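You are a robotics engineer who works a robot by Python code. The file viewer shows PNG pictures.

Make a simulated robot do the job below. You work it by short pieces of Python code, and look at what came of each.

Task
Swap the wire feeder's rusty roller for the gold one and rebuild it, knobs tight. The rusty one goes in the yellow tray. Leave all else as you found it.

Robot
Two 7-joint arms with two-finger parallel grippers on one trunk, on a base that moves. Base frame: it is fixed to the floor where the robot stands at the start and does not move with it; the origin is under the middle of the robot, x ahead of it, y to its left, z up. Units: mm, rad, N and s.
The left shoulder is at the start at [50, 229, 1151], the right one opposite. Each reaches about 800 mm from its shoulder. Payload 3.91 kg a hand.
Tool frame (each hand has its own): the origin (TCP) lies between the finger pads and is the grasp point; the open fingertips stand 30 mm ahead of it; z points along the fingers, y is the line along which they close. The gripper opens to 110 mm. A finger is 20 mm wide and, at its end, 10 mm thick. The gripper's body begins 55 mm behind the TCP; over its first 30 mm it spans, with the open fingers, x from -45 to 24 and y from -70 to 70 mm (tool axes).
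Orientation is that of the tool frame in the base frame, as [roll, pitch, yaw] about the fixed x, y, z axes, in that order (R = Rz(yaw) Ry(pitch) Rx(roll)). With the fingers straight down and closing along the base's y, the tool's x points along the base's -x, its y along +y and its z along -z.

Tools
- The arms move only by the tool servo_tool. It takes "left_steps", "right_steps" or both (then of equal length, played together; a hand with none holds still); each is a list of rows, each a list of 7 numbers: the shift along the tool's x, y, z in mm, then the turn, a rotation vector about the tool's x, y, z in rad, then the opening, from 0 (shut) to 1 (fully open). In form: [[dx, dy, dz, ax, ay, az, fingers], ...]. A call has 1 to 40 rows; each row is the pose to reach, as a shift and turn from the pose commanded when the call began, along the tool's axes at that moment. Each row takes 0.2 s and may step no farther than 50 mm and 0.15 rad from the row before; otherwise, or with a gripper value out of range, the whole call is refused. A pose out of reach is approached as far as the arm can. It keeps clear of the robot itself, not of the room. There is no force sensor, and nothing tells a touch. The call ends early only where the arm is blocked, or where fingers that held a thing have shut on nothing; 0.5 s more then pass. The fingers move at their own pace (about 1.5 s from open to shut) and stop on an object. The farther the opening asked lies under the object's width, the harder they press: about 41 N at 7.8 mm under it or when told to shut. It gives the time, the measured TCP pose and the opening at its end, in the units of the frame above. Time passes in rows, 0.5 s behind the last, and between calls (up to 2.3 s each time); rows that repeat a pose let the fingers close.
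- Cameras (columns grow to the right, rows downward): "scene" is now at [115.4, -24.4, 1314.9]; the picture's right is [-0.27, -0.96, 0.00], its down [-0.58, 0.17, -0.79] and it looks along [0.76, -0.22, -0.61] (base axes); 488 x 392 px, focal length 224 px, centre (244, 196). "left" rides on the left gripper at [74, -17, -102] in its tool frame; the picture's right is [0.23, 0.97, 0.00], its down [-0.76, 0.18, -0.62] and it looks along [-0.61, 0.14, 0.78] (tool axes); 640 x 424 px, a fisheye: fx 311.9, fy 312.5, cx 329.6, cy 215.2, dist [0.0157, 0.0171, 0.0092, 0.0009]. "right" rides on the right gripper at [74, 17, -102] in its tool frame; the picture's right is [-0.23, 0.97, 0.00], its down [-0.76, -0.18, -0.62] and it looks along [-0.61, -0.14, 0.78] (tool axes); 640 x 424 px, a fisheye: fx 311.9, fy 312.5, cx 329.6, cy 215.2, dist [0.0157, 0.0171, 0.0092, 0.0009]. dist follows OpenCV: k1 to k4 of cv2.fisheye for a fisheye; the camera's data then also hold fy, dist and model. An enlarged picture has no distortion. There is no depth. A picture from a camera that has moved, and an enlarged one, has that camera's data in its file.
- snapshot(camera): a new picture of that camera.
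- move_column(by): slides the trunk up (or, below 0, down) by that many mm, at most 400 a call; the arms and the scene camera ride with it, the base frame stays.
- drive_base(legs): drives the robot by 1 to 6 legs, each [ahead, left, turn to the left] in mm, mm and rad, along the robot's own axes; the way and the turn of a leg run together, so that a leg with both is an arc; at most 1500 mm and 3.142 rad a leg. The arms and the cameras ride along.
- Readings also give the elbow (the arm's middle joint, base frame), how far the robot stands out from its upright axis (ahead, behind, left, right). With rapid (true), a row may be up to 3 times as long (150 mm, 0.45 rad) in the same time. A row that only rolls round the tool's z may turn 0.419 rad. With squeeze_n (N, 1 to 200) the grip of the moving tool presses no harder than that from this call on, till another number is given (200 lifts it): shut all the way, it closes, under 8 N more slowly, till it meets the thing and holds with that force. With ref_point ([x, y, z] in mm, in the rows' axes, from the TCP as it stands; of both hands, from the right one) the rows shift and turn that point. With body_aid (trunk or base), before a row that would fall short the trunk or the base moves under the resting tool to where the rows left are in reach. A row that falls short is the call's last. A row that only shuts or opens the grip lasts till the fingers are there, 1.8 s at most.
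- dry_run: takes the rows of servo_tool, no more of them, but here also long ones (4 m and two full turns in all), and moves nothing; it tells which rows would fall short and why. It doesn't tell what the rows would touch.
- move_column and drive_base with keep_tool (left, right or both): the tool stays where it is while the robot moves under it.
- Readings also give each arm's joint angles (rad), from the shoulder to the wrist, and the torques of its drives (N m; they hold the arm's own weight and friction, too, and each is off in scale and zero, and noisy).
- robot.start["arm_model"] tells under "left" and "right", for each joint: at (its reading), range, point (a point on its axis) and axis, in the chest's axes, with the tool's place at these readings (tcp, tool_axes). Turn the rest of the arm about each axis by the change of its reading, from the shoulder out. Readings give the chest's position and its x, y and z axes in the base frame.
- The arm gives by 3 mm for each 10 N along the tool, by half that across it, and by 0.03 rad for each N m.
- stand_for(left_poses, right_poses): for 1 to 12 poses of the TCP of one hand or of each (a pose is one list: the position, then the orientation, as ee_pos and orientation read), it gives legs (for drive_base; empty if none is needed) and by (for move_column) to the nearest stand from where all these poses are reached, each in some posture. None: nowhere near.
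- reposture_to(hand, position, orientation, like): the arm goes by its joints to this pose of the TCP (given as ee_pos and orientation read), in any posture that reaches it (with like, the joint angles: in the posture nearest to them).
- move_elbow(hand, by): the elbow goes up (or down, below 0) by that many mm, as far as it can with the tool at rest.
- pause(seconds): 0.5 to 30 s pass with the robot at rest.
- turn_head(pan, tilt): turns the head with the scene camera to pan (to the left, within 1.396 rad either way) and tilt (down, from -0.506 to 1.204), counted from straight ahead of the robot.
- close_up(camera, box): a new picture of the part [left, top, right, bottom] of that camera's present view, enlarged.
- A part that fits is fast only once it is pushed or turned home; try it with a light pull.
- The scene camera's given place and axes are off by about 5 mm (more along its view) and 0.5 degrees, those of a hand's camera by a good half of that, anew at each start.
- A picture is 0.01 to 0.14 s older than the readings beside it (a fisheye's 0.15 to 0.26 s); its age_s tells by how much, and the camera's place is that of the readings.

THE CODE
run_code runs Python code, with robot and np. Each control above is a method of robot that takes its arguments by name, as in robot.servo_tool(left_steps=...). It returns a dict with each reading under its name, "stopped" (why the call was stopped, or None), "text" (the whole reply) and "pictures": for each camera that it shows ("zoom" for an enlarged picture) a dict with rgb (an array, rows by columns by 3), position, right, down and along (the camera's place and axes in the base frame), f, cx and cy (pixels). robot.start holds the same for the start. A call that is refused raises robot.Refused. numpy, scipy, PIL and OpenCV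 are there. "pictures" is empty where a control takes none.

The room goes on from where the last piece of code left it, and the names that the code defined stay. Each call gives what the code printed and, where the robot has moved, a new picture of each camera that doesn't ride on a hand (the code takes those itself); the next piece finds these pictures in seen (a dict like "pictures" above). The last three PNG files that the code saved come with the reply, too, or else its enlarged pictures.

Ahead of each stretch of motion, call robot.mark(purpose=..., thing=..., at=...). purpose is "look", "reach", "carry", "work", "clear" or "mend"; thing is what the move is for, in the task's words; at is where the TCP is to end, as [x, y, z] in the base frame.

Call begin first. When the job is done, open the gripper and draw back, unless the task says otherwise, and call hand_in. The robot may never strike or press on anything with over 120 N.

Request:
begin()

```text
The code runs in /workdir/runs/start0.
time_s: 0.0
left_ee_pos: [463.8, 119.8, 1083.3]
left_orientation: [-3.141, 0.0, 3.14]
left_grip_width: 110.0
left_joint angles: [1.787, 0.55, -1.473, 1.637, -1.37, 1.766, -2.025]
left_joint torques: [12.06, 0.77, 7.6, 0.3, 0.07, -0.06, 0.16]
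left_elbow: [316.6, 374.6, 1209.9]
right_ee_pos: [375.8, -298.6, 1092.9]
right_orientation: [-3.141, 0.0, 3.14]
right_grip_width: 110.1
right_joint angles: [-0.361, 2.215, 0.524, 2.018, -0.995, 1.388, -2.464]
right_joint torques: [6.94, 7.09, 4.51, -4.16, -0.04, -0.03, -0.01]
right_elbow: [132.7, -470.6, 1324.7]
trunk travel left (down, up): [-371.0, 132.0]
robot x, y, heading: [-0.3, 5.0, 0.002]
stands out: [510.0, 295.0, 437.0, 546.0]
chest position: [-0.3, 0.2, 1150.3]
chest axes: [[1.0, 0.0, 0.0], [0.0, 1.0, 0.0], [0.0, 0.0, 1.0]]
head pan, tilt: [-0.276, 0.653]
at 0 s; pictures: scene
```

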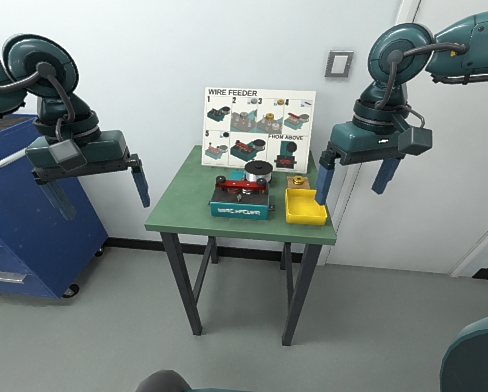

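```python
from PIL import Image
def save(p,name):
    Image.fromarray(p['rgb']).save(name)
r=robot.close_up(camera='scene',box=[195,80,325,180]); 
print(r['text']); p=r['pictures']['zoom']; print({k:v for k,v in p.items() if k!='rgb'}, p['rgb'].shape)
save(p,'card.png')
r=robot.close_up(camera='scene',box=[200,150,335,235]); p=r['pictures']['zoom']; save(p,'feeder.png')
print(robot.start.keys())
print(robot.start['arm_model'])
```

```text
3.75 times; it has an f, cx and cy of its own
{'position': array([ 115.4,  -24.4, 1314.9]), 'right': array([-0.272 , -0.9623,  0.    ]), 'down': array([-0.5841,  0.1651, -0.7947]), 'along': array([ 0.7648, -0.2161, -0.607 ]), 'f': 841.2, 'cx': 183.9, 'cy': 443.8, 'age_s': 0.044} (392, 488, 3)
dict_keys(['stopped', 'text', 'time_s', 'left_ee_pos', 'left_orientation', 'left_grip_width', 'left_joint angles', 'left_joint torques', 'left_elbow', 'right_ee_pos', 'right_orientation', 'right_grip_width', 'right_joint angles', 'right_joint torques', 'right_elbow', 'trunk travel left (down, up)', 'robot x, y, heading', 'stands out', 'chest position', 'chest axes', 'head pan, tilt', 'pictures', 'arm_model'])
{'left': {'at': [1.78634, 0.54891, -1.47306, 1.63729, -1.36973, 1.76592, -2.02406], 'range': [[-1.15192, 2.96706], [-0.40143, 2.56563], [-2.56563, 2.56563], [0.03491, 2.51327], [-2.86234, 2.86234], [-2.00713, 2.00713], [-3.00197, 3.00197]], 'point': [[50.0, 164.6, 0.0], [50.0, 229.0, 0.0], [127.5, 277.5, 17.0], [318.1, 373.8, 60.7], [376.6, 298.4, 83.2], [464.3, 118.5, 122.8], [464.3, 118.5, 67.8]], 'axis': [[0.0, -1.0, 0.0], [-0.214, 0.0, 0.9768], [-0.8333, -0.5218, -0.1825], [0.2627, -0.0833, -0.9613], [-0.4299, 0.8818, -0.1939], [0.8989, 0.4382, -0.0001], [0.0001, 0.0001, 1.0]], 'slides': [False, False, False, False, False, False, False],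 'tcp': [464.3, 118.5, -67.2], 'tool_axes': [[-1.0, -0.0003, 0.0001], [-0.0003, 1.0, -0.0001], [-0.0001, -0.0001, -1.0]]}, 'right': {'at': [-0.36163, 2.21395, 0.52395, 2.01795, -0.99501, 1.38823, -2.46423], 'range': [[-1.15192, 2.96706], [-0.40143, 2.56563], [-2.56563, 2.56563], [0.03491, 2.51327], [-2.86234, 2.86234], [-2.00713, 2.00713], [-3.00197, 3.00197]], 'point': [[50.0, -164.6, 0.0], [50.0, -229.0, 0.0], [69.7, -303.4, 52.2], [134.8, -471.1, 175.3], [220.4, -423.7, 168.6], [376.7, -297.9, 131.6], [376.7, -297.9, 76.6]], 'axis': [[0.0, -1.0, 0.0], [-0.9353, 0.0, 0.3538], [0.2122, -0.8002, 0.561], [-0.2229, 0.5193, 0.825], [0.7662, 0.6166, -0.1811], [-0.6269, 0.7791, 0.0002], [0.0001, 0.0004, -1.0]], 'slides': [False, False, False, False, False, False, False], 'tcp': [376.7, -297.8, -58.4], 'tool_axes': [[-1.0, -0.0002, -0.0001], [-0.0002, 1.0, 0.0004], [0.0001, 0.0004, -1.0]]}}
at 0 s; pictures: card.png, feeder.png
```

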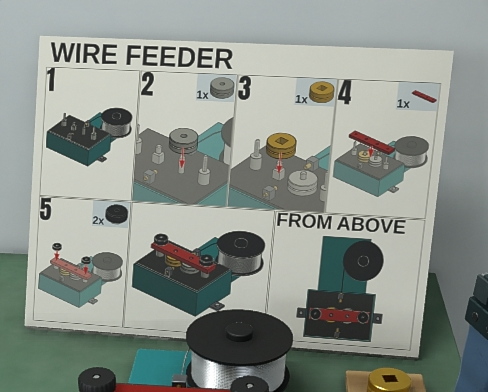

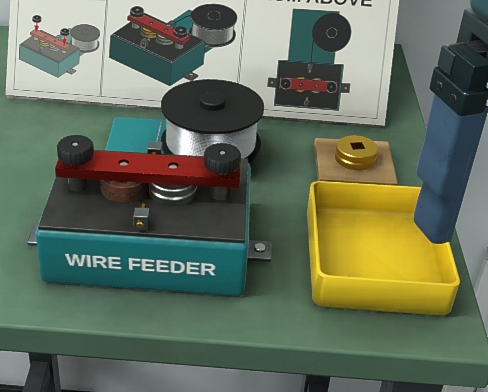

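```python
def zoom(cam,box,name=None,scale=2):
    r=robot.close_up(camera=cam,box=box); p=r['pictures']['zoom']
    if name:
        im=Image.fromarray(p['rgb']); im=im.resize((im.width*scale,im.height*scale),Image.LANCZOS); im.save(name)
    return p
zoom('scene',[203,92,263,140],'a.png')
zoom('scene',[255,92,315,140],'b.png')
zoom('scene',[200,125,260,173],'c.png')
```

```text
at 0 s; pictures: a.png, b.png, c.png
```

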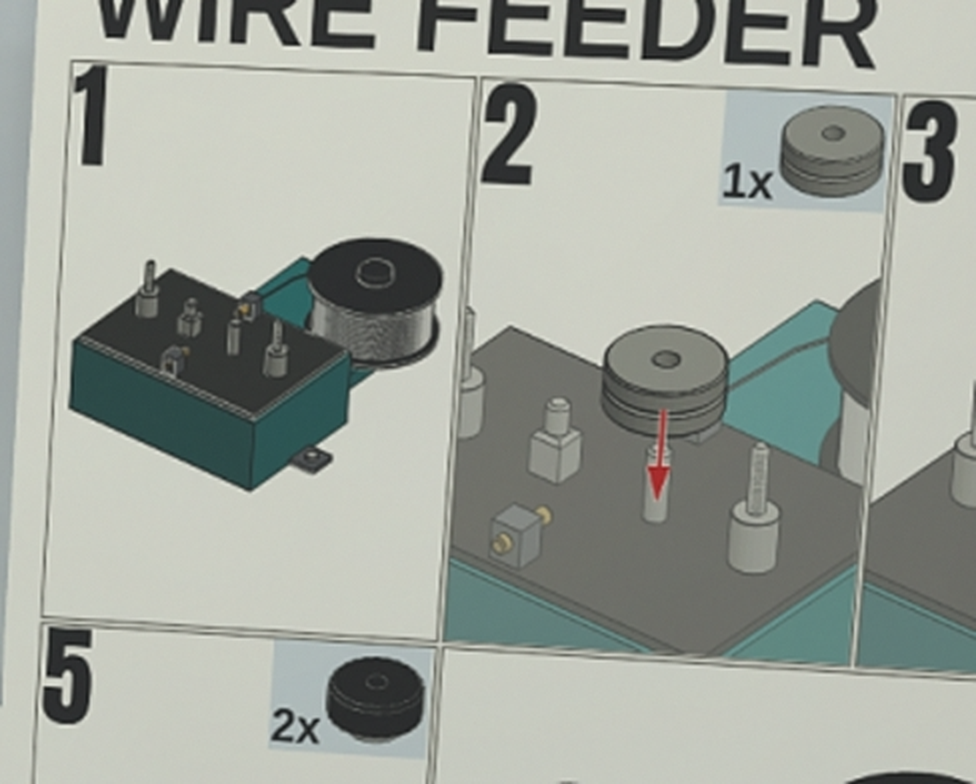

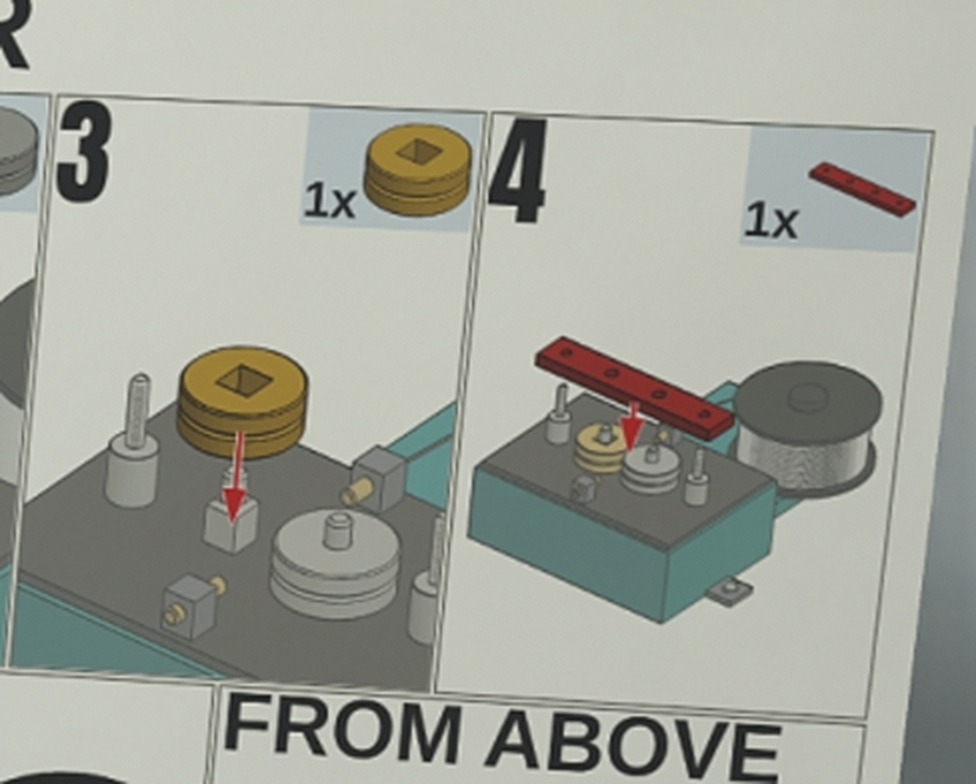

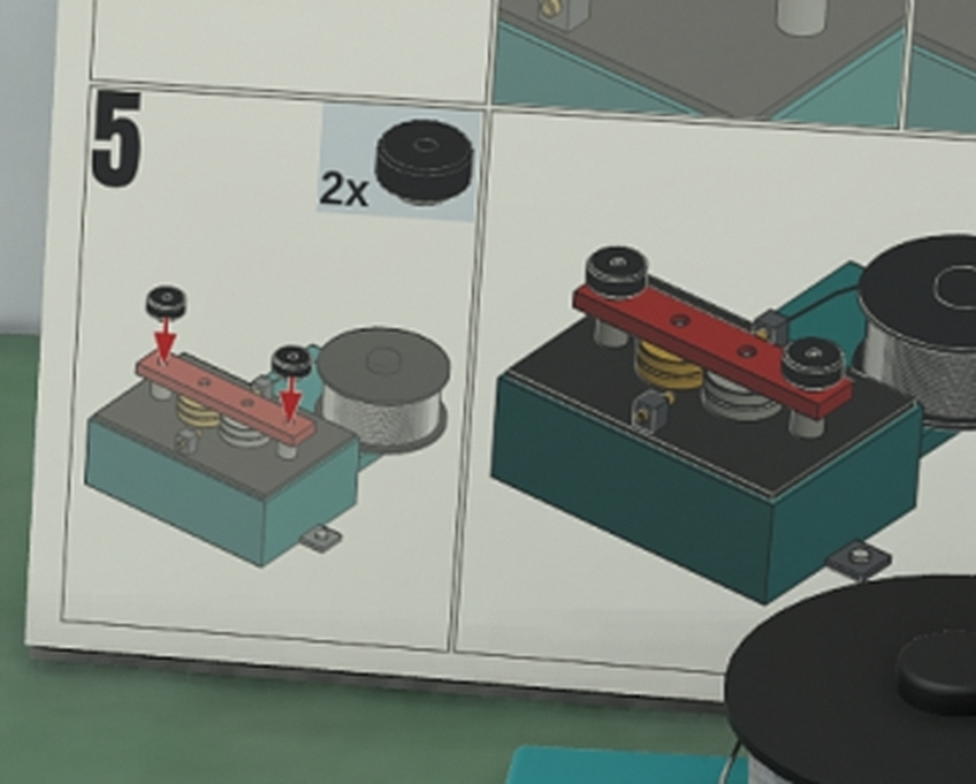

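```python
zoom('scene',[255,127,315,175],'a.png')
zf=zoom('scene',[205,160,280,220],'b.png')
zg=zoom('scene',[272,168,340,228],'c.png')
for z in (zf,zg): print({k:v for k,v in z.items() if k!='rgb'})
```

```text
{'position': array([ 115.4,  -24.4, 1314.9]), 'right': array([-0.272 , -0.9623,  0.    ]), 'down': array([-0.5841,  0.1651, -0.7947]), 'along': array([ 0.7648, -0.2161, -0.607 ]), 'f': 1458.2, 'cx': 253.8, 'cy': 235.0, 'age_s': 0.044}
{'position': array([ 115.4,  -24.4, 1314.9]), 'right': array([-0.272 , -0.9623,  0.    ]), 'down': array([-0.5841,  0.1651, -0.7947]), 'along': array([ 0.7648, -0.2161, -0.607 ]), 'f': 1464.1, 'cx': -161.1, 'cy': 182.9, 'age_s': 0.044}
at 0 s; pictures: a.png, b.png, c.png
```

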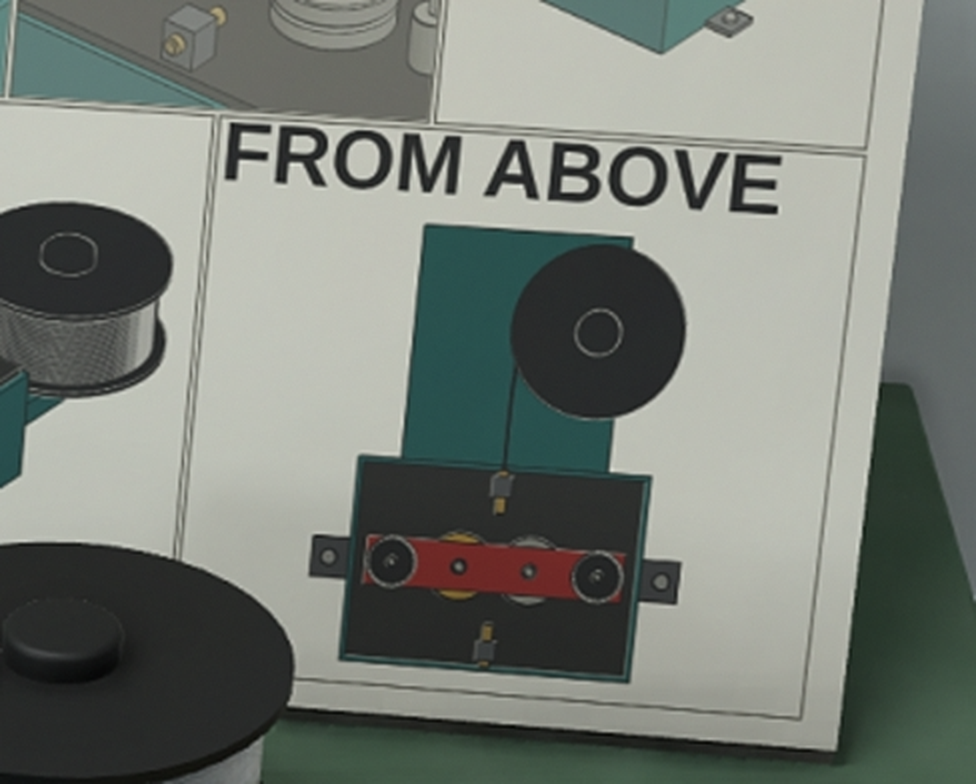

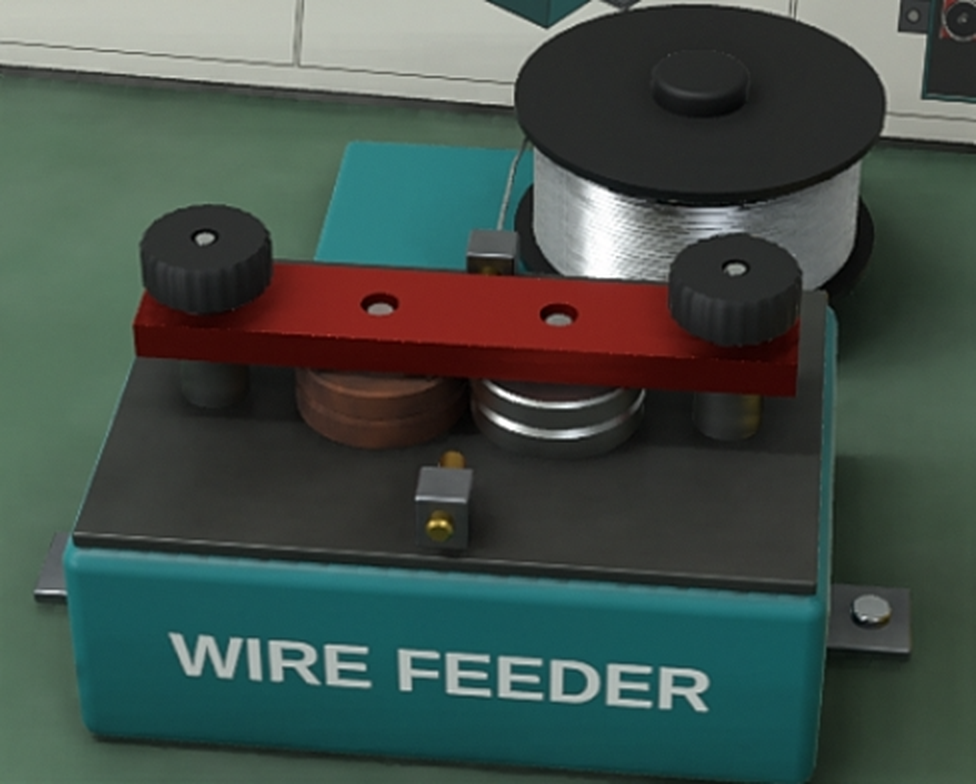

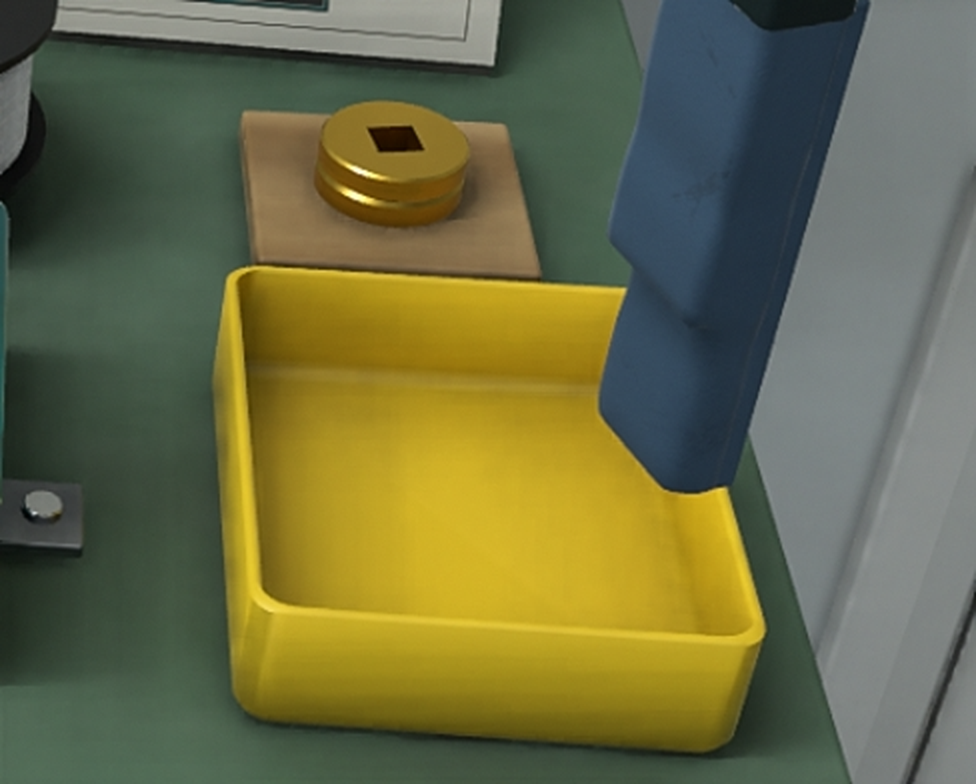

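```python
def snap(cam,name=None,scale=1):
    r=robot.snapshot(camera=cam); p=r['pictures'][cam]
    if name:
        im=Image.fromarray(p['rgb']); im=im.resize((im.width*scale,im.height*scale),Image.LANCZOS); im.save(name)
    return p
def meta(p): return {k:v for k,v in p.items() if k!='rgb'}
L0=snap('left','l.png',2); R0=snap('right','r.png',2); S0=snap('scene','s.png',2)
print(meta(L0)); print(meta(R0))
```

```text
{'position': array([ 389.5,  100.9, 1185.3]), 'right': array([-0.2272,  0.9739,  0.0017]), 'down': array([0.7617, 0.1766, 0.6234]), 'along': array([ 0.6068,  0.143 , -0.7819]), 'f': 311.9, 'cx': 329.6, 'cy': 215.2, 'fy': 312.5, 'dist': array([0.0157, 0.0171, 0.0092, 0.0009]), 'model': 'fisheye', 'age_s': 0.19}
{'position': array([ 302.8, -281.6, 1194.9]), 'right': array([0.2265, 0.974 , 0.0022]), 'down': array([ 0.7606, -0.1783,  0.6243]), 'along': array([ 0.6084, -0.1397, -0.7811]), 'f': 311.9, 'cx': 329.6, 'cy': 215.2, 'fy': 312.5, 'dist': array([0.0157, 0.0171, 0.0092, 0.0009]), 'model': 'fisheye', 'age_s': 0.212}
at 0 s; pictures: l.png, r.png, s.png
```

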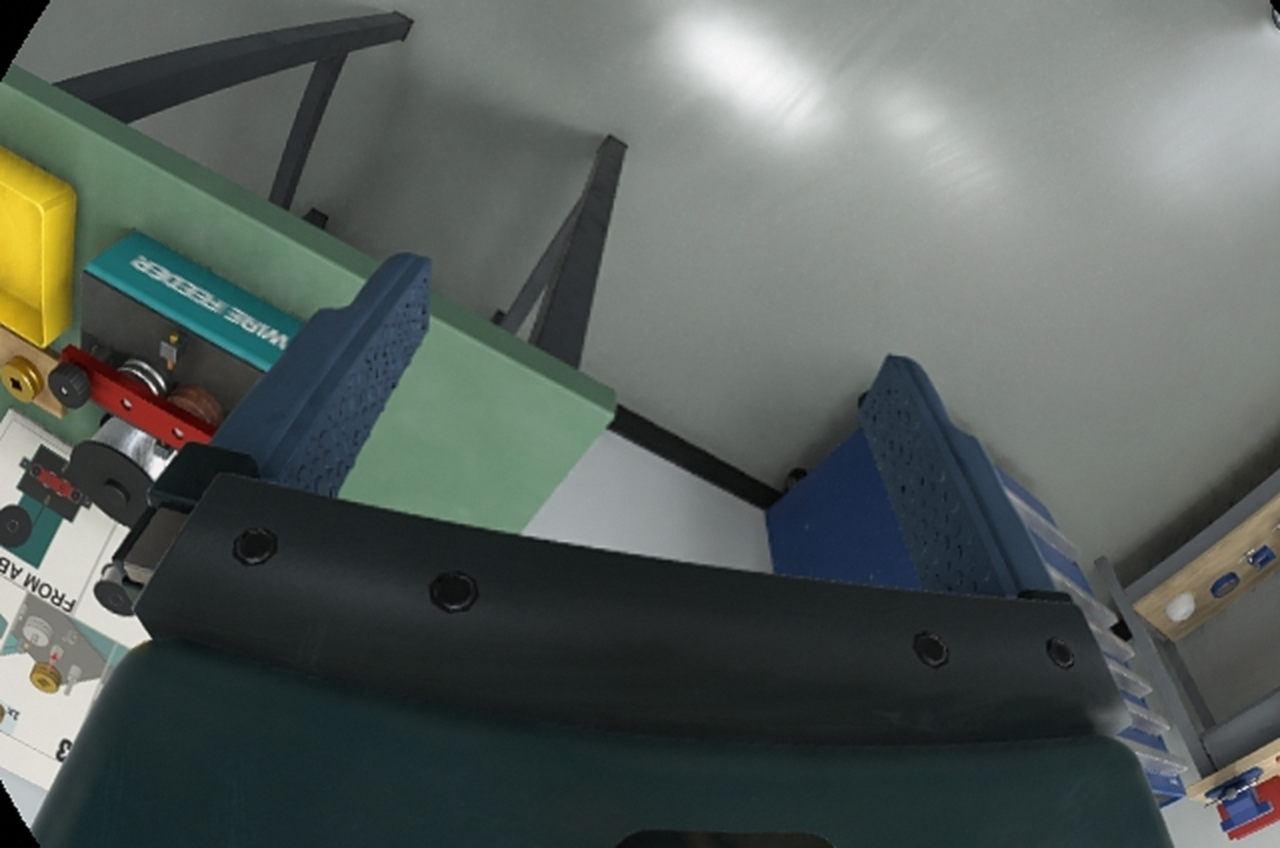

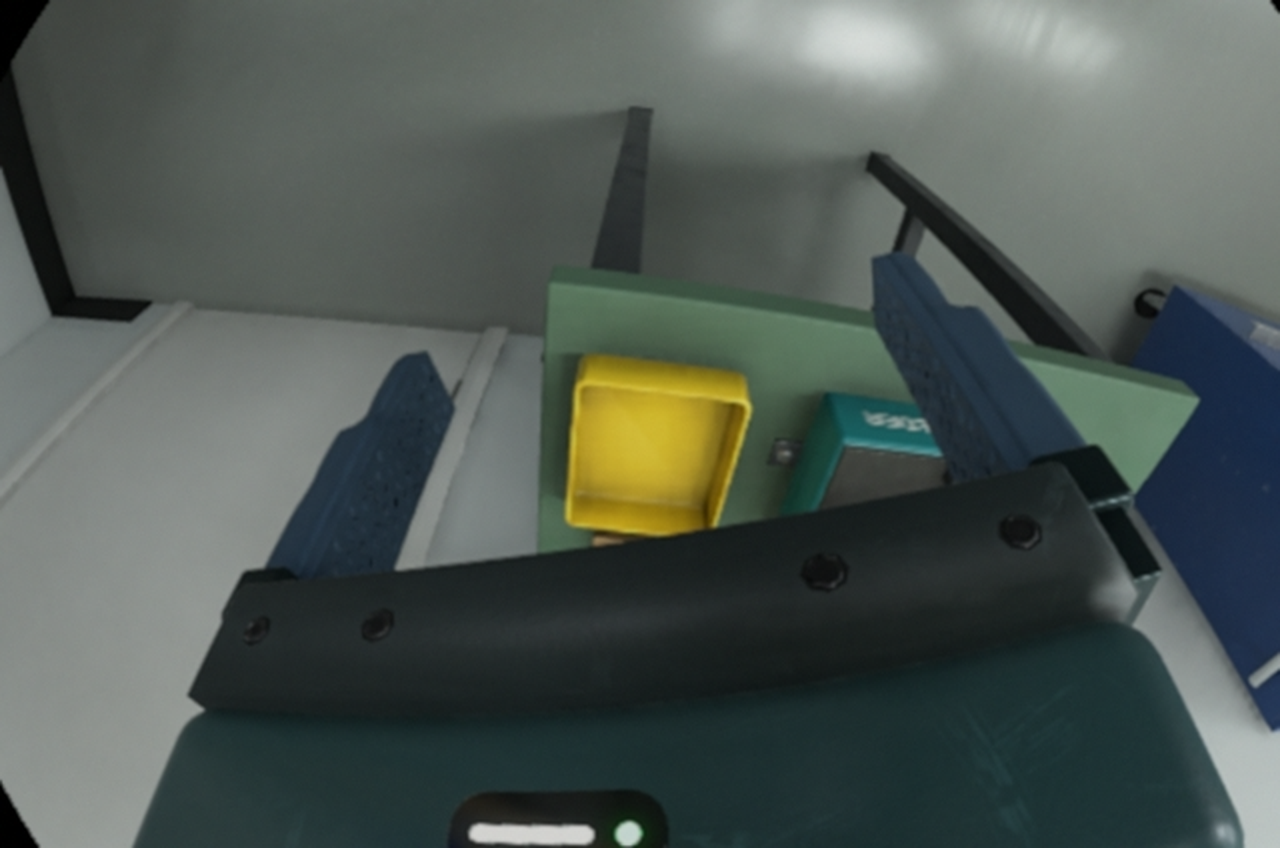

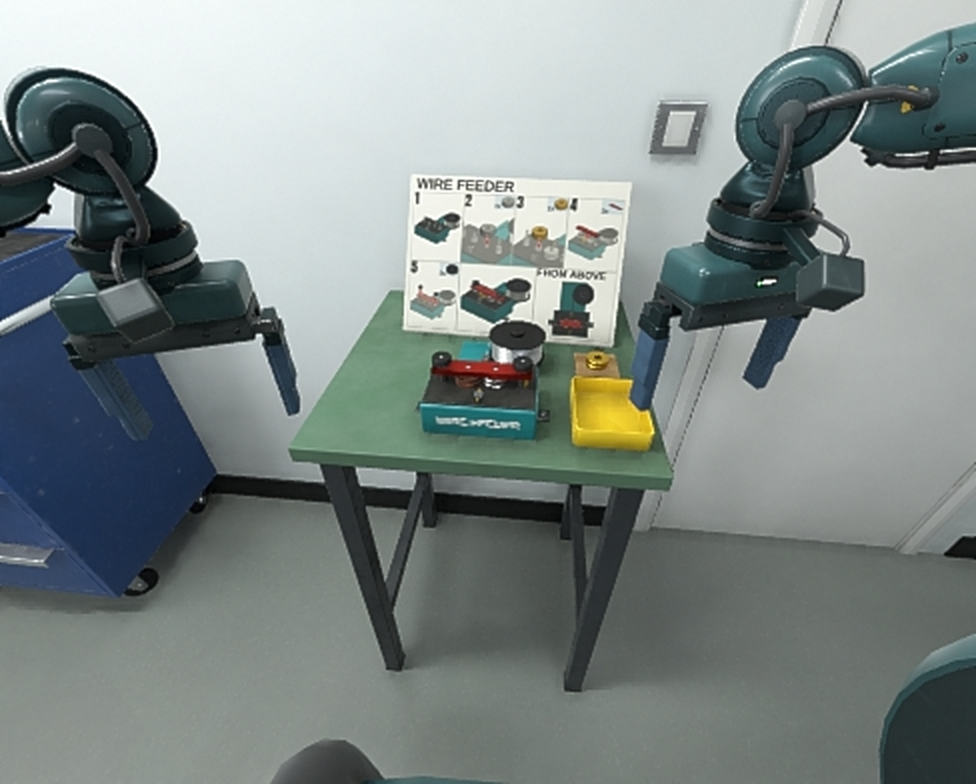

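```python
import cv2
from scipy.spatial.transform import Rotation as Rot
from scipy.optimize import least_squares
np.set_printoptions(precision=3,suppress=True,linewidth=160)
def camR(p):
    R=np.stack([p['right'],p['down'],p['along']],1).astype(float)
    u,s,vt=np.linalg.svd(R); return u@vt
def ray(p,u,v):
    if p.get('model')=='fisheye':
        x=(u-p['cx'])/p['f']; y=(v-p['cy'])/p['fy']; td=np.hypot(x,y); th=td; k=p['dist']
        for _ in range(30):
            th=td/(1+k[0]*th**2+k[1]*th**4+k[2]*th**6+k[3]*th**8)
        d=np.array([x/td*np.sin(th),y/td*np.sin(th),np.cos(th)])
    else:
        d=np.array([(u-p['cx'])/p['f'],(v-p['cy'])/p.get('fy',p['f']),1.0]); d/=np.linalg.norm(d)
    return np.array(p['position'],float),camR(p)@d
def proj(p,X):
    X=np.atleast_2d(X).astype(float); c=(X-p['position'])@camR(p)
    if p.get('model')=='fisheye':
        r=np.hypot(c[:,0],c[:,1]); th=np.arctan2(r,c[:,2]); k=p['dist']
        td=th*(1+k[0]*th**2+k[1]*th**4+k[2]*th**6+k[3]*th**8)
        return np.stack([p['cx']+p['f']*td*c[:,0]/r,p['cy']+p['fy']*td*c[:,1]/r],1)
    return np.stack([p['cx']+p['f']*c[:,0]/c[:,2],p['cy']+p.get('fy',p['f'])*c[:,1]/c[:,2]],1)
def onz(p,u,v,z):
    o,d=ray(p,u,v); return o+d*(z-o[2])/d[2]
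def tri(*obs):
    A=np.zeros((3,3)); b=np.zeros(3); rs=[ray(*o) for o in obs]
    for o,d in rs:
        M=np.eye(3)-np.outer(d,d); A+=M; b+=M@o
    X=np.linalg.solve(A,b)
    return X,[round(float(np.linalg.norm(np.cross(X-o,d))),2) for o,d in rs]
zl=zoom('left',[0,110,150,250],'a.png'); print(meta(zl),zl['rgb'].shape)
zr=zoom('right',[260,125,480,280],'b.png'); print(meta(zr))
```

```text
{'position': array([ 389.5,  100.9, 1185.3]), 'right': array([-0.227,  0.974,  0.002]), 'down': array([0.762, 0.177, 0.623]), 'along': array([ 0.607,  0.143, -0.782]), 'f': 621.7, 'cx': 1041.5, 'cy': 433.2, 'age_s': 0.19} (640, 640, 3)
{'position': array([ 302.8, -281.6, 1194.9]), 'right': array([0.227, 0.974, 0.002]), 'down': array([ 0.761, -0.178,  0.624]), 'along': array([ 0.608, -0.14 , -0.781]), 'f': 832.9, 'cx': 193.7, 'cy': 358.9, 'age_s': 0.212}
at 0 s; pictures: a.png, b.png
```

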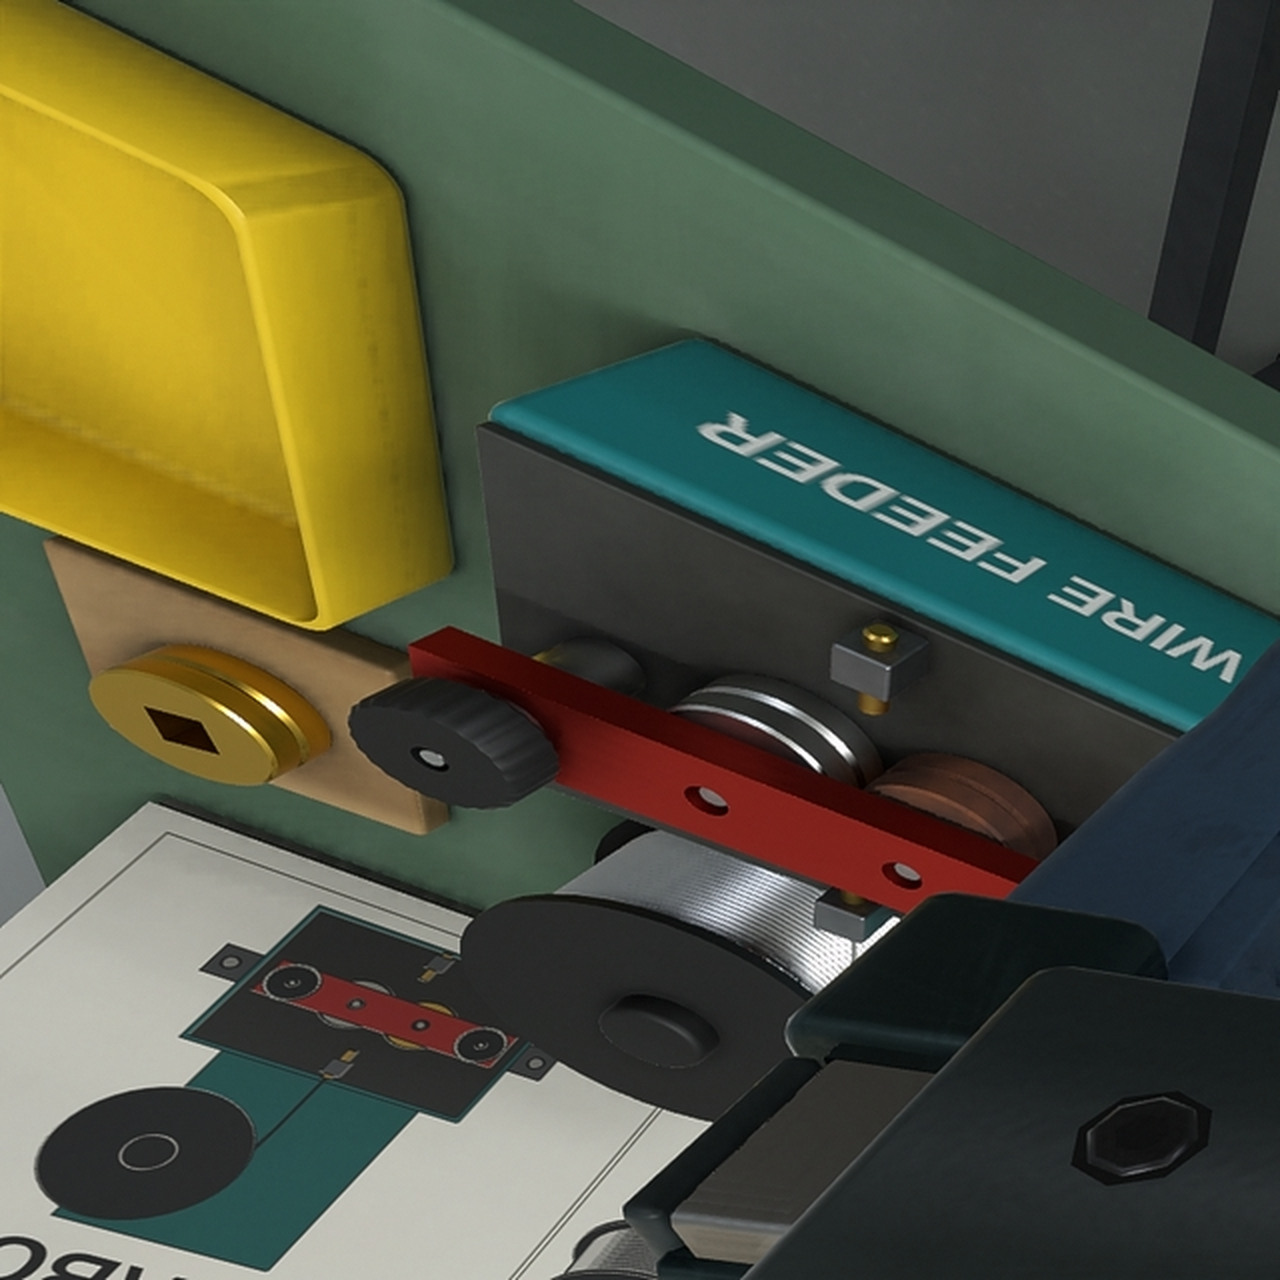

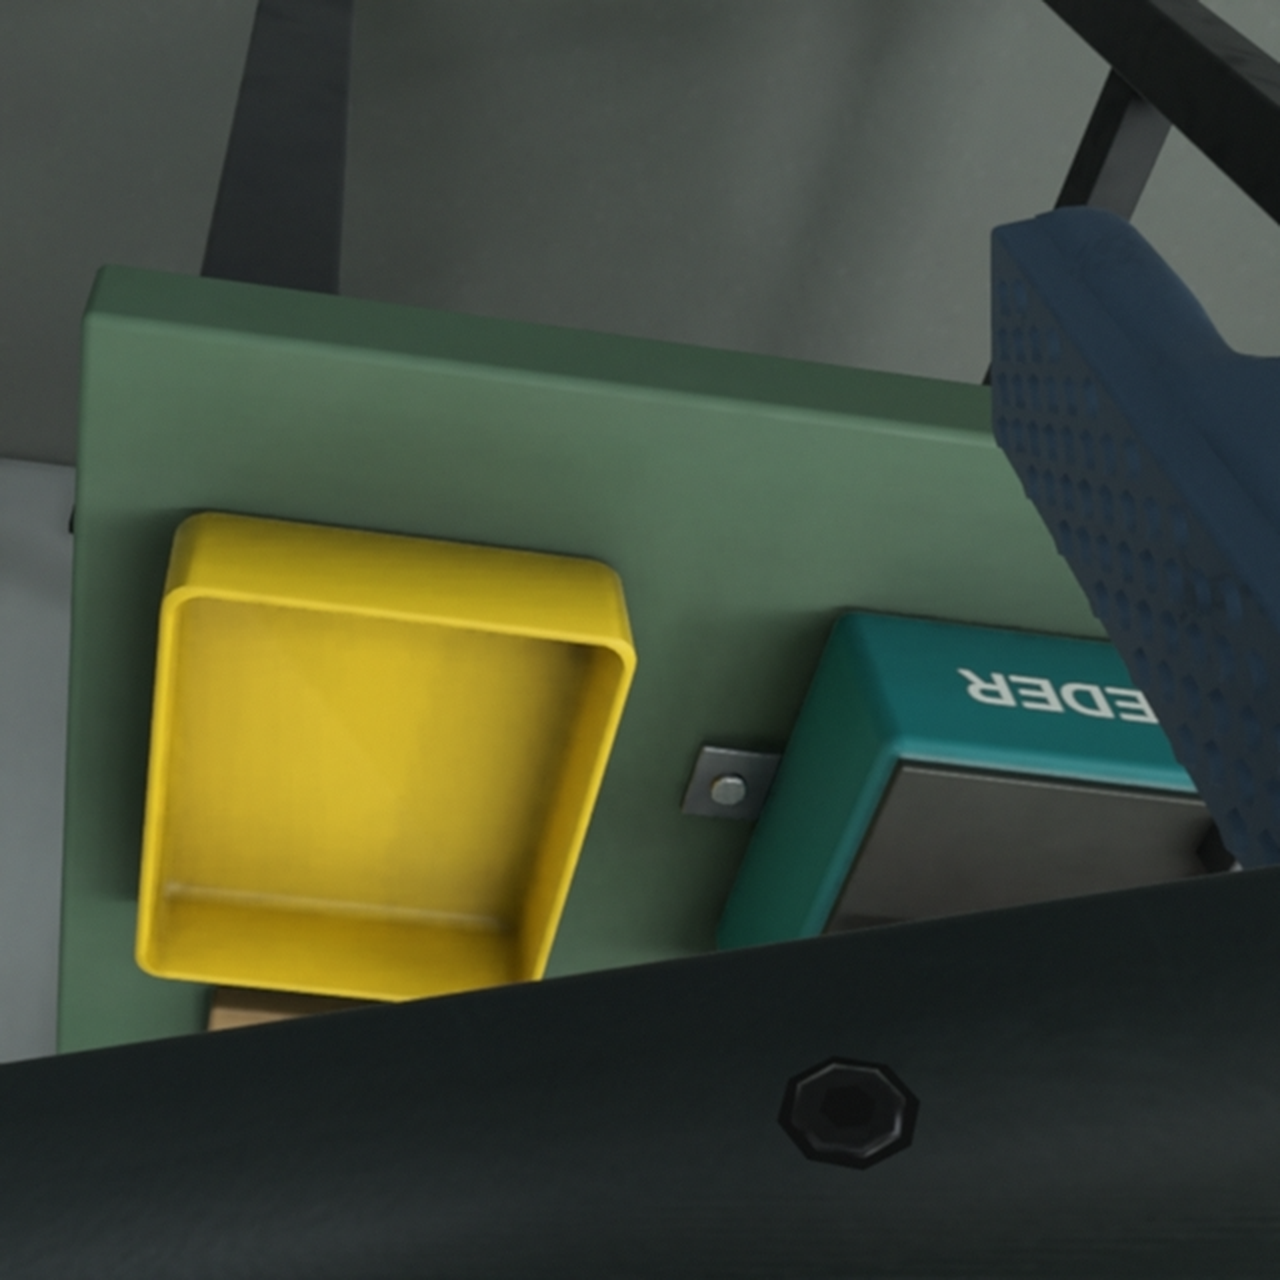

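```python
def o2(p,u,v,s=2): return (p,u/s,v/s)
pts={
'knobR_top':[o2(zf,735,268),o2(zl,429,758)],
'holeR':[o2(zf,559,314),o2(zl,706,801)],
'holeL':[o2(zf,379,304),o2(zl,901,876)],
'bar_FR_top':[o2(zf,798,364),o2(zl,410,646)],
'bar_FR_bot':[o2(zf,796,396),o2(zl,447,626)],
'plate_FR':[o2(zf,815,582),o2(zl,478,427),o2(zr,903,765)],
'nozzle':[o2(zf,439,527),o2(zl,879,635)],
'gold_top':[o2(zg,395,139),o2(zl,181,730)],
'spoolhub':[o2(zf,700,77),o2(zl,652,1035)],
'bolt':[o2(zf,872,607),o2(zr,728,791)],
'tray_FL_top':[o2(zg,262,603),o2(zl,236,205),o2(zr,628,650)],
'tray_FR_top':[o2(zg,757,636),o2(zr,170,596)],
'tray_BL_top':[o2(zg,236,272),o2(zl,322,624)],
'tableFR':[o2(S0,672,477),o2(zr,87,316)],
'tableFL':[o2(S0,290,449),o2(L0,614,418),o2(R0,1198,400)],
'pad_BL':[o2(zg,243,113),o2(zl,421,834)],
}
P={}
for k,v in pts.items():
    P[k],e=tri(*v); print(k,P[k],e)
z=P['knobR_top'][2]
kr=onz(*o2(zf,735,268),z); kl=onz(*o2(zf,204,237),z); print(kr,kl,np.linalg.norm(kr-kl),np.degrees(np.arctan2(*(kl-kr)[[1,0]])))
print('knob dia',np.linalg.norm(onz(*o2(zf,139,238),z)-onz(*o2(zf,271,243),z)))
z=P['gold_top'][2]
print('gold dia',np.linalg.norm(onz(*o2(zg,320,139),z)-onz(*o2(zg,471,148),z)))
sq=[onz(*o2(zg,*q),z) for q in [(366,127),(415,125),(425,150),(375,153)]]
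for i in range(4):
    d=sq[(i+1)%4]-sq[i]; print(np.linalg.norm(d),np.degrees(np.arctan2(d[1],d[0])))
z=P['tableFR'][2]
for n,q in dict(tBL=(390,291),tBR=(623,302),cardL=(402,331),cardR=(613,346)).items(): print(n,onz(*o2(S0,*q),z))
```

```text
knobR_top [ 621.222 -219.54   956.869] [1.63, 1.63]
holeR [ 636.228 -183.441  941.332] [1.69, 1.69]
holeL [ 650.739 -145.147  941.814] [1.56, 1.56]
bar_FR_top [ 603.997 -228.982  940.744] [1.64, 1.64]
bar_FR_bot [ 603.24  -228.735  932.626] [1.61, 1.61]
plate_FR [ 564.227 -222.001  910.774] [2.63, 1.94, 1.25]
nozzle [ 590.387 -142.943  923.809] [1.6, 1.6]
gold_top [ 705.369 -393.323  879.113] [2.43, 2.43]
spoolhub [ 756.72  -258.925  923.822] [2.37, 2.37]
bolt [ 613.843 -258.049  856.444] [1.39, 1.39]
tray_FL_top [ 537.159 -277.285  884.923] [2.29, 2.36, 1.17]
tray_FR_top [ 501.075 -376.745  883.588] [1.24, 1.24]
tray_BL_top [ 648.248 -319.251  888.325] [2.5, 2.5]
tableFR [ 447.129 -381.794  848.869] [1.91, 1.91]
tableFL [648.573 128.657 848.066] [1.81, 1.64, 0.21]
pad_BL [ 752.366 -372.046  862.339] [2.46, 2.46]
[ 623.968 -220.686  956.869] [ 668.588 -109.472  956.869] 119.83070265753605 68.13901301226863
knob dia 30.0067213472362
gold dia 40.48451154048725
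13.690290343713091 -101.53778614317896
12.527168270318574 165.16806966026155
13.927757022142785 80.32567921005007
12.994139699634534 -15.730136277022618
tBL [1156.44   -71.146  848.869]
tBR [ 948.828 -585.966  848.869]
cardL [952.914 -74.804 848.869]
cardR [ 779.602 -469.165  848.869]
at 0 s; pictures: none, as the robot has not moved
```

```python
C=np.array([645.,-164.,0]); TH=np.radians(-21.7)
def F(u,v,z): return np.array([C[0]+u*np.cos(TH)-v*np.sin(TH),C[1]+u*np.sin(TH)+v*np.cos(TH),z])
def toF(X):
    d=np.asarray(X,float)-C; return np.array([d[0]*np.cos(TH)+d[1]*np.sin(TH),-d[0]*np.sin(TH)+d[1]*np.cos(TH),X[2]])
for k in P: print(k,toF(P[k]))
print('robot',toF([0,0,0]))
print('legs',toF(onz(*o2(S0,395,670),0)),toF(onz(*o2(S0,573,690),0)))
for z in (80,150,250): print('wheel',onz(*o2(S0,330,740),z), onz(*o2(S0,450,779),z))
def pose(X,yaw): return list(map(float,X))+[np.pi,0,float(yaw)]
r=robot.stand_for(left_poses=[pose(F(0,60,974),np.pi+TH),pose(F(0,-60,974),np.pi+TH),pose(F(0,0,962),1.5*np.pi+TH),pose(F(0,190,882),np.pi+TH)],
  right_poses=[pose(F(0,20,945),np.pi/2+TH),pose(F(140,-190,895),np.pi/2+TH),pose(F(0,-197,890),np.pi/2+TH)])
print(r['text'])
zoom('scene',[100,300,488,392],'a.png')
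```

```text
knobR_top [ -1.557 -60.396 956.869]
holeR [ -0.962 -21.307 941.332]
holeL [ -1.638  19.639 941.814]
bar_FR_top [-14.07  -75.538 940.744]
bar_FR_bot [-14.865 -75.588 932.626]
plate_FR [-53.603 -83.756 910.774]
nozzle [-58.528  -0.628 923.809]
gold_top [ 140.882 -190.751  879.113]
spoolhub [138.901 -46.89  923.822]
bolt [  5.825 -98.904 856.444]
tray_FL_top [ -58.312 -145.131  884.923]
tray_FR_top [ -55.064 -250.884  883.588]
tray_BL_top [  60.422 -143.048  888.325]
tableFR [-103.32  -275.521  848.869]
tableFL [-104.889  273.238  848.066]
pad_BL [ 176.682 -153.604  862.339]
robot [-659.929  -86.109    0.   ]
legs [-71.958 232.203   0.   ] [ -70.472 -237.837    0.   ]
wheel [526.135 229.129  80.   ] [386.099 -16.744  80.   ]
wheel [502.852 214.758 150.   ] [370.755 -17.178 150.   ]
wheel [469.592 194.228 250.   ] [348.834 -17.798 250.   ]
legs: [[225.0, -150.0, 0.0]]
by: 0.0
at 0 s; pictures: scene, a.png
```

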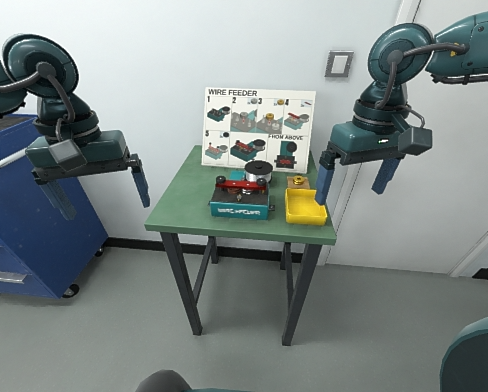

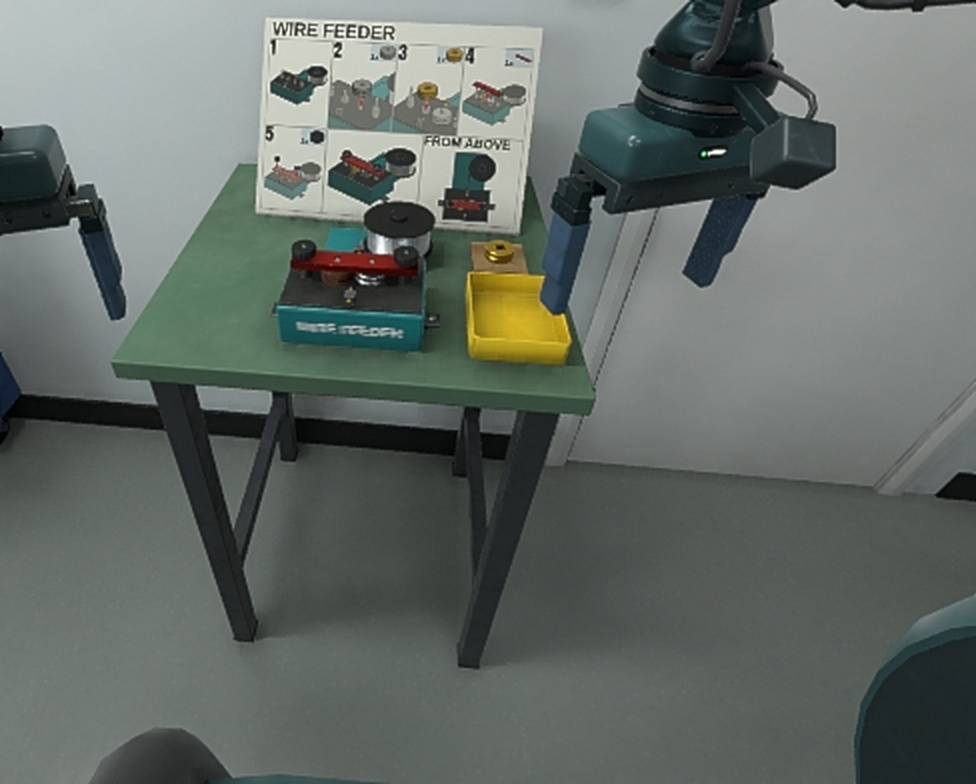

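```python
for y in (-300,-200,-100,0,100,200,300):
    out=[]
    for p in (R0,L0):
        xs=[x for x in range(100,600,5) if (lambda q:0<=q[1]<424 and 20<q[0]<620)(proj(p,[x,y,150])[0])]
        out.append(min(xs) if xs else None)
    print(y,out)
AM=robot.start['arm_model']
def fk(hand,q):
    m=AM[hand]; R=np.eye(3); t=np.zeros(3); pts=[]
    for i in range(7):
        a=np.array(m['axis'][i]); a/=np.linalg.norm(a); p=np.array(m['point'][i])
        pts.append(R@p+t)
        Ri=Rot.from_rotvec(a*(q[i]-m['at'][i])).as_matrix()
        t=R@(p-Ri@p)+t; R=R@Ri
    return R@np.array(m['tcp'])+t, R@np.array(m['tool_axes']).T, pts
for q4 in (0.035,0.3,0.6,1.0):
    q=list(AM['right']['at']); q[3]=q4; _,_,ps=fk('right',q); print(q4,np.linalg.norm(ps[5]-ps[1]))
print(F(-440,-60,0))
# card top
print(toF(tri(o2(S0,613,346),o2(zl,149,801))[0]))
```

```text
-300 [295, 445]
-200 [315, 435]
-100 [335, 420]
0 [350, 405]
100 [360, 385]
200 [365, 360]
300 [370, 330]
0.035 610.7046431869177
0.3 609.213615068914
0.6 594.6495306079096
1.0 554.5633068285538
[213.997 -57.059   0.   ]
[ 218.747 -229.963  856.967]
at 0 s; pictures: none, as the robot has not moved
```

```python
robot.mark(purpose='reach',thing='wire feeder',at=[690,-120,1083])
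st=robot.drive_base(legs=[[222,-15,-0.381]])
print(st['text'])
L1=snap('left','l.png',2); R1=snap('right','r.png',2)
```

```text
time_s: 2.0
left_ee_pos: [688.4, -118.5, 1083.0]
left_orientation: [-3.14, 0.0, 2.76]
left_grip_width: 110.0
left_joint angles: [1.787, 0.548, -1.473, 1.637, -1.37, 1.766, -2.025]
left_joint torques: [11.93, 1.29, 7.6, 0.3, 0.08, -0.03, 0.15]
left_elbow: [648.8, 173.8, 1209.4]
right_ee_pos: [453.5, -472.7, 1091.2]
right_orientation: [-3.141, 0.001, 2.761]
right_grip_width: 110.1
right_joint angles: [-0.361, 2.213, 0.524, 2.018, -0.995, 1.388, -2.464]
right_joint torques: [7.0, 7.67, 4.5, -4.2, 0.0, -0.02, -0.03]
right_elbow: [164.6, -543.3, 1327.6]
trunk travel left (down, up): [-371.0, 132.0]
robot x, y, heading: [211.2, -51.6, -0.379]
stands out: [510.0, 295.0, 437.0, 546.0]
chest position: [215.9, -55.5, 1149.8]
chest axes: [[0.9283, -0.3719, -0.0003], [0.3719, 0.9283, 0.0001], [0.0002, -0.0002, 1.0]]
head pan, tilt: [-0.276, 0.653]
at 2 s; pictures: scene, l.png, r.png
```

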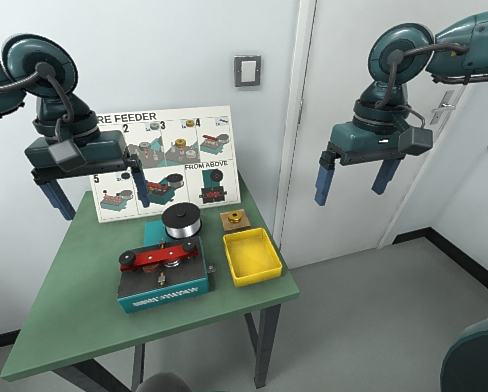

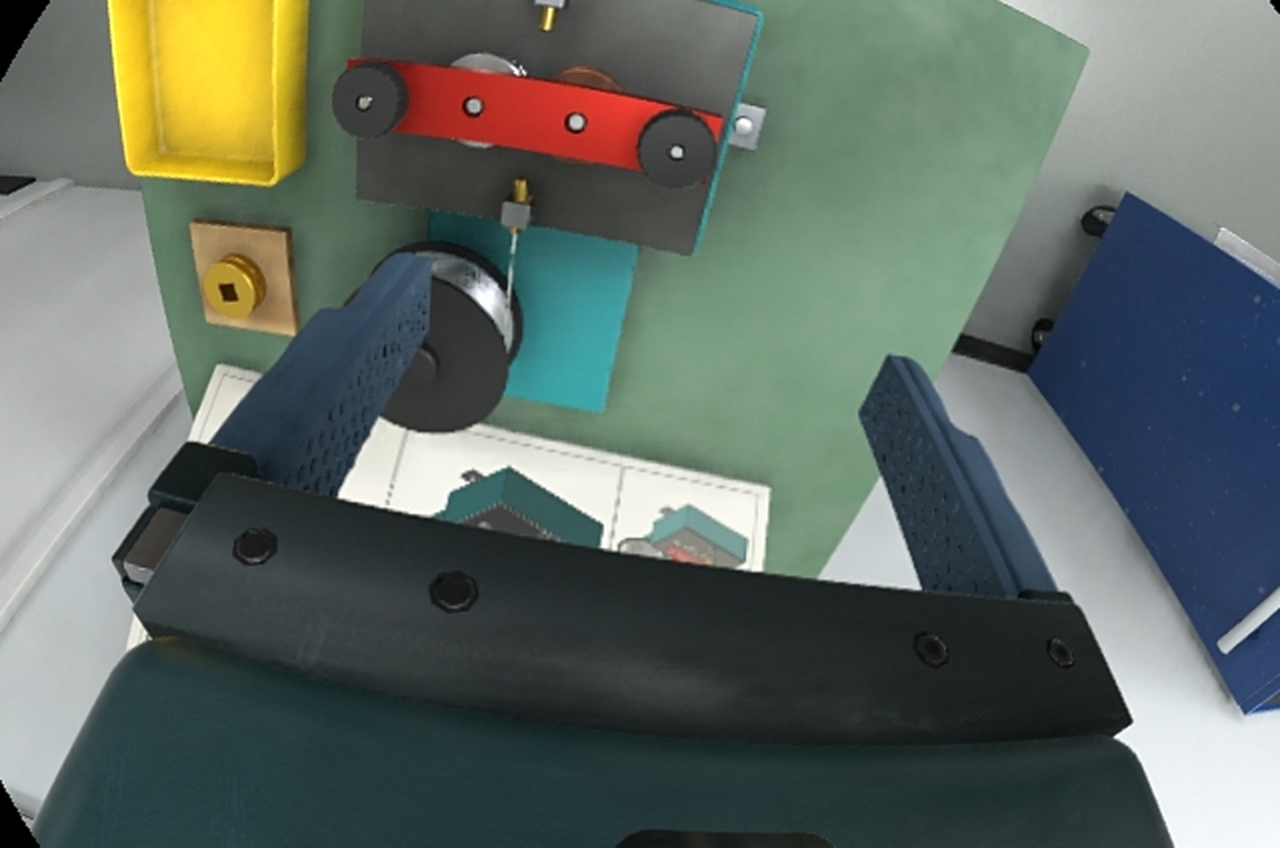

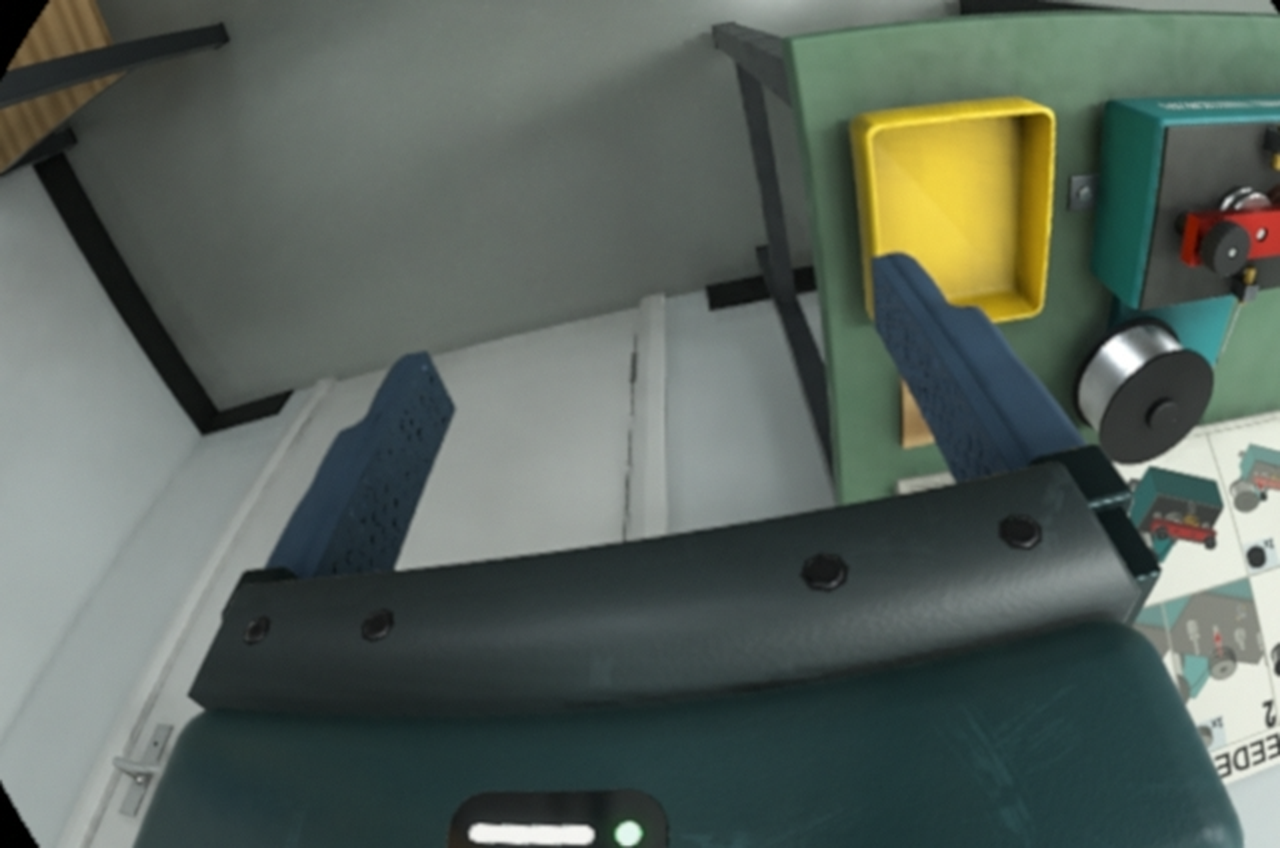

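```python
zl1=zoom('left',[160,0,390,130],'a.png'); zr1=zoom('right',[525,40,640,160],'b.png'); zs1=zoom('scene',[112,228,218,313],'c.png')
st1=st
for z in (zl1,zr1,zs1): print(meta(z))
```

```text
{'position': array([ 613.5, -107.2, 1186.1]), 'right': array([ 0.151,  0.989, -0.   ]), 'down': array([ 0.774, -0.118,  0.623]), 'along': array([ 0.615, -0.094, -0.783]), 'f': 677.0, 'cx': 483.4, 'cy': 721.5, 'age_s': 0.186}
{'position': array([ 391. , -429. , 1193.9]), 'right': array([ 0.572,  0.82 , -0.   ]), 'down': array([ 0.643, -0.448,  0.622]), 'along': array([ 0.51 , -0.356, -0.783]), 'f': 706.0, 'cx': -510.5, 'cy': 715.8, 'age_s': 0.208}
{'position': array([ 312.5, -121.7, 1314.9]), 'right': array([-0.61 , -0.792,  0.   ]), 'down': array([-0.481,  0.371, -0.794]), 'along': array([ 0.629, -0.485, -0.607]), 'f': 1031.7, 'cx': 607.7, 'cy': -147.0, 'age_s': 0.04}
at 2 s; pictures: a.png, b.png, c.png
```

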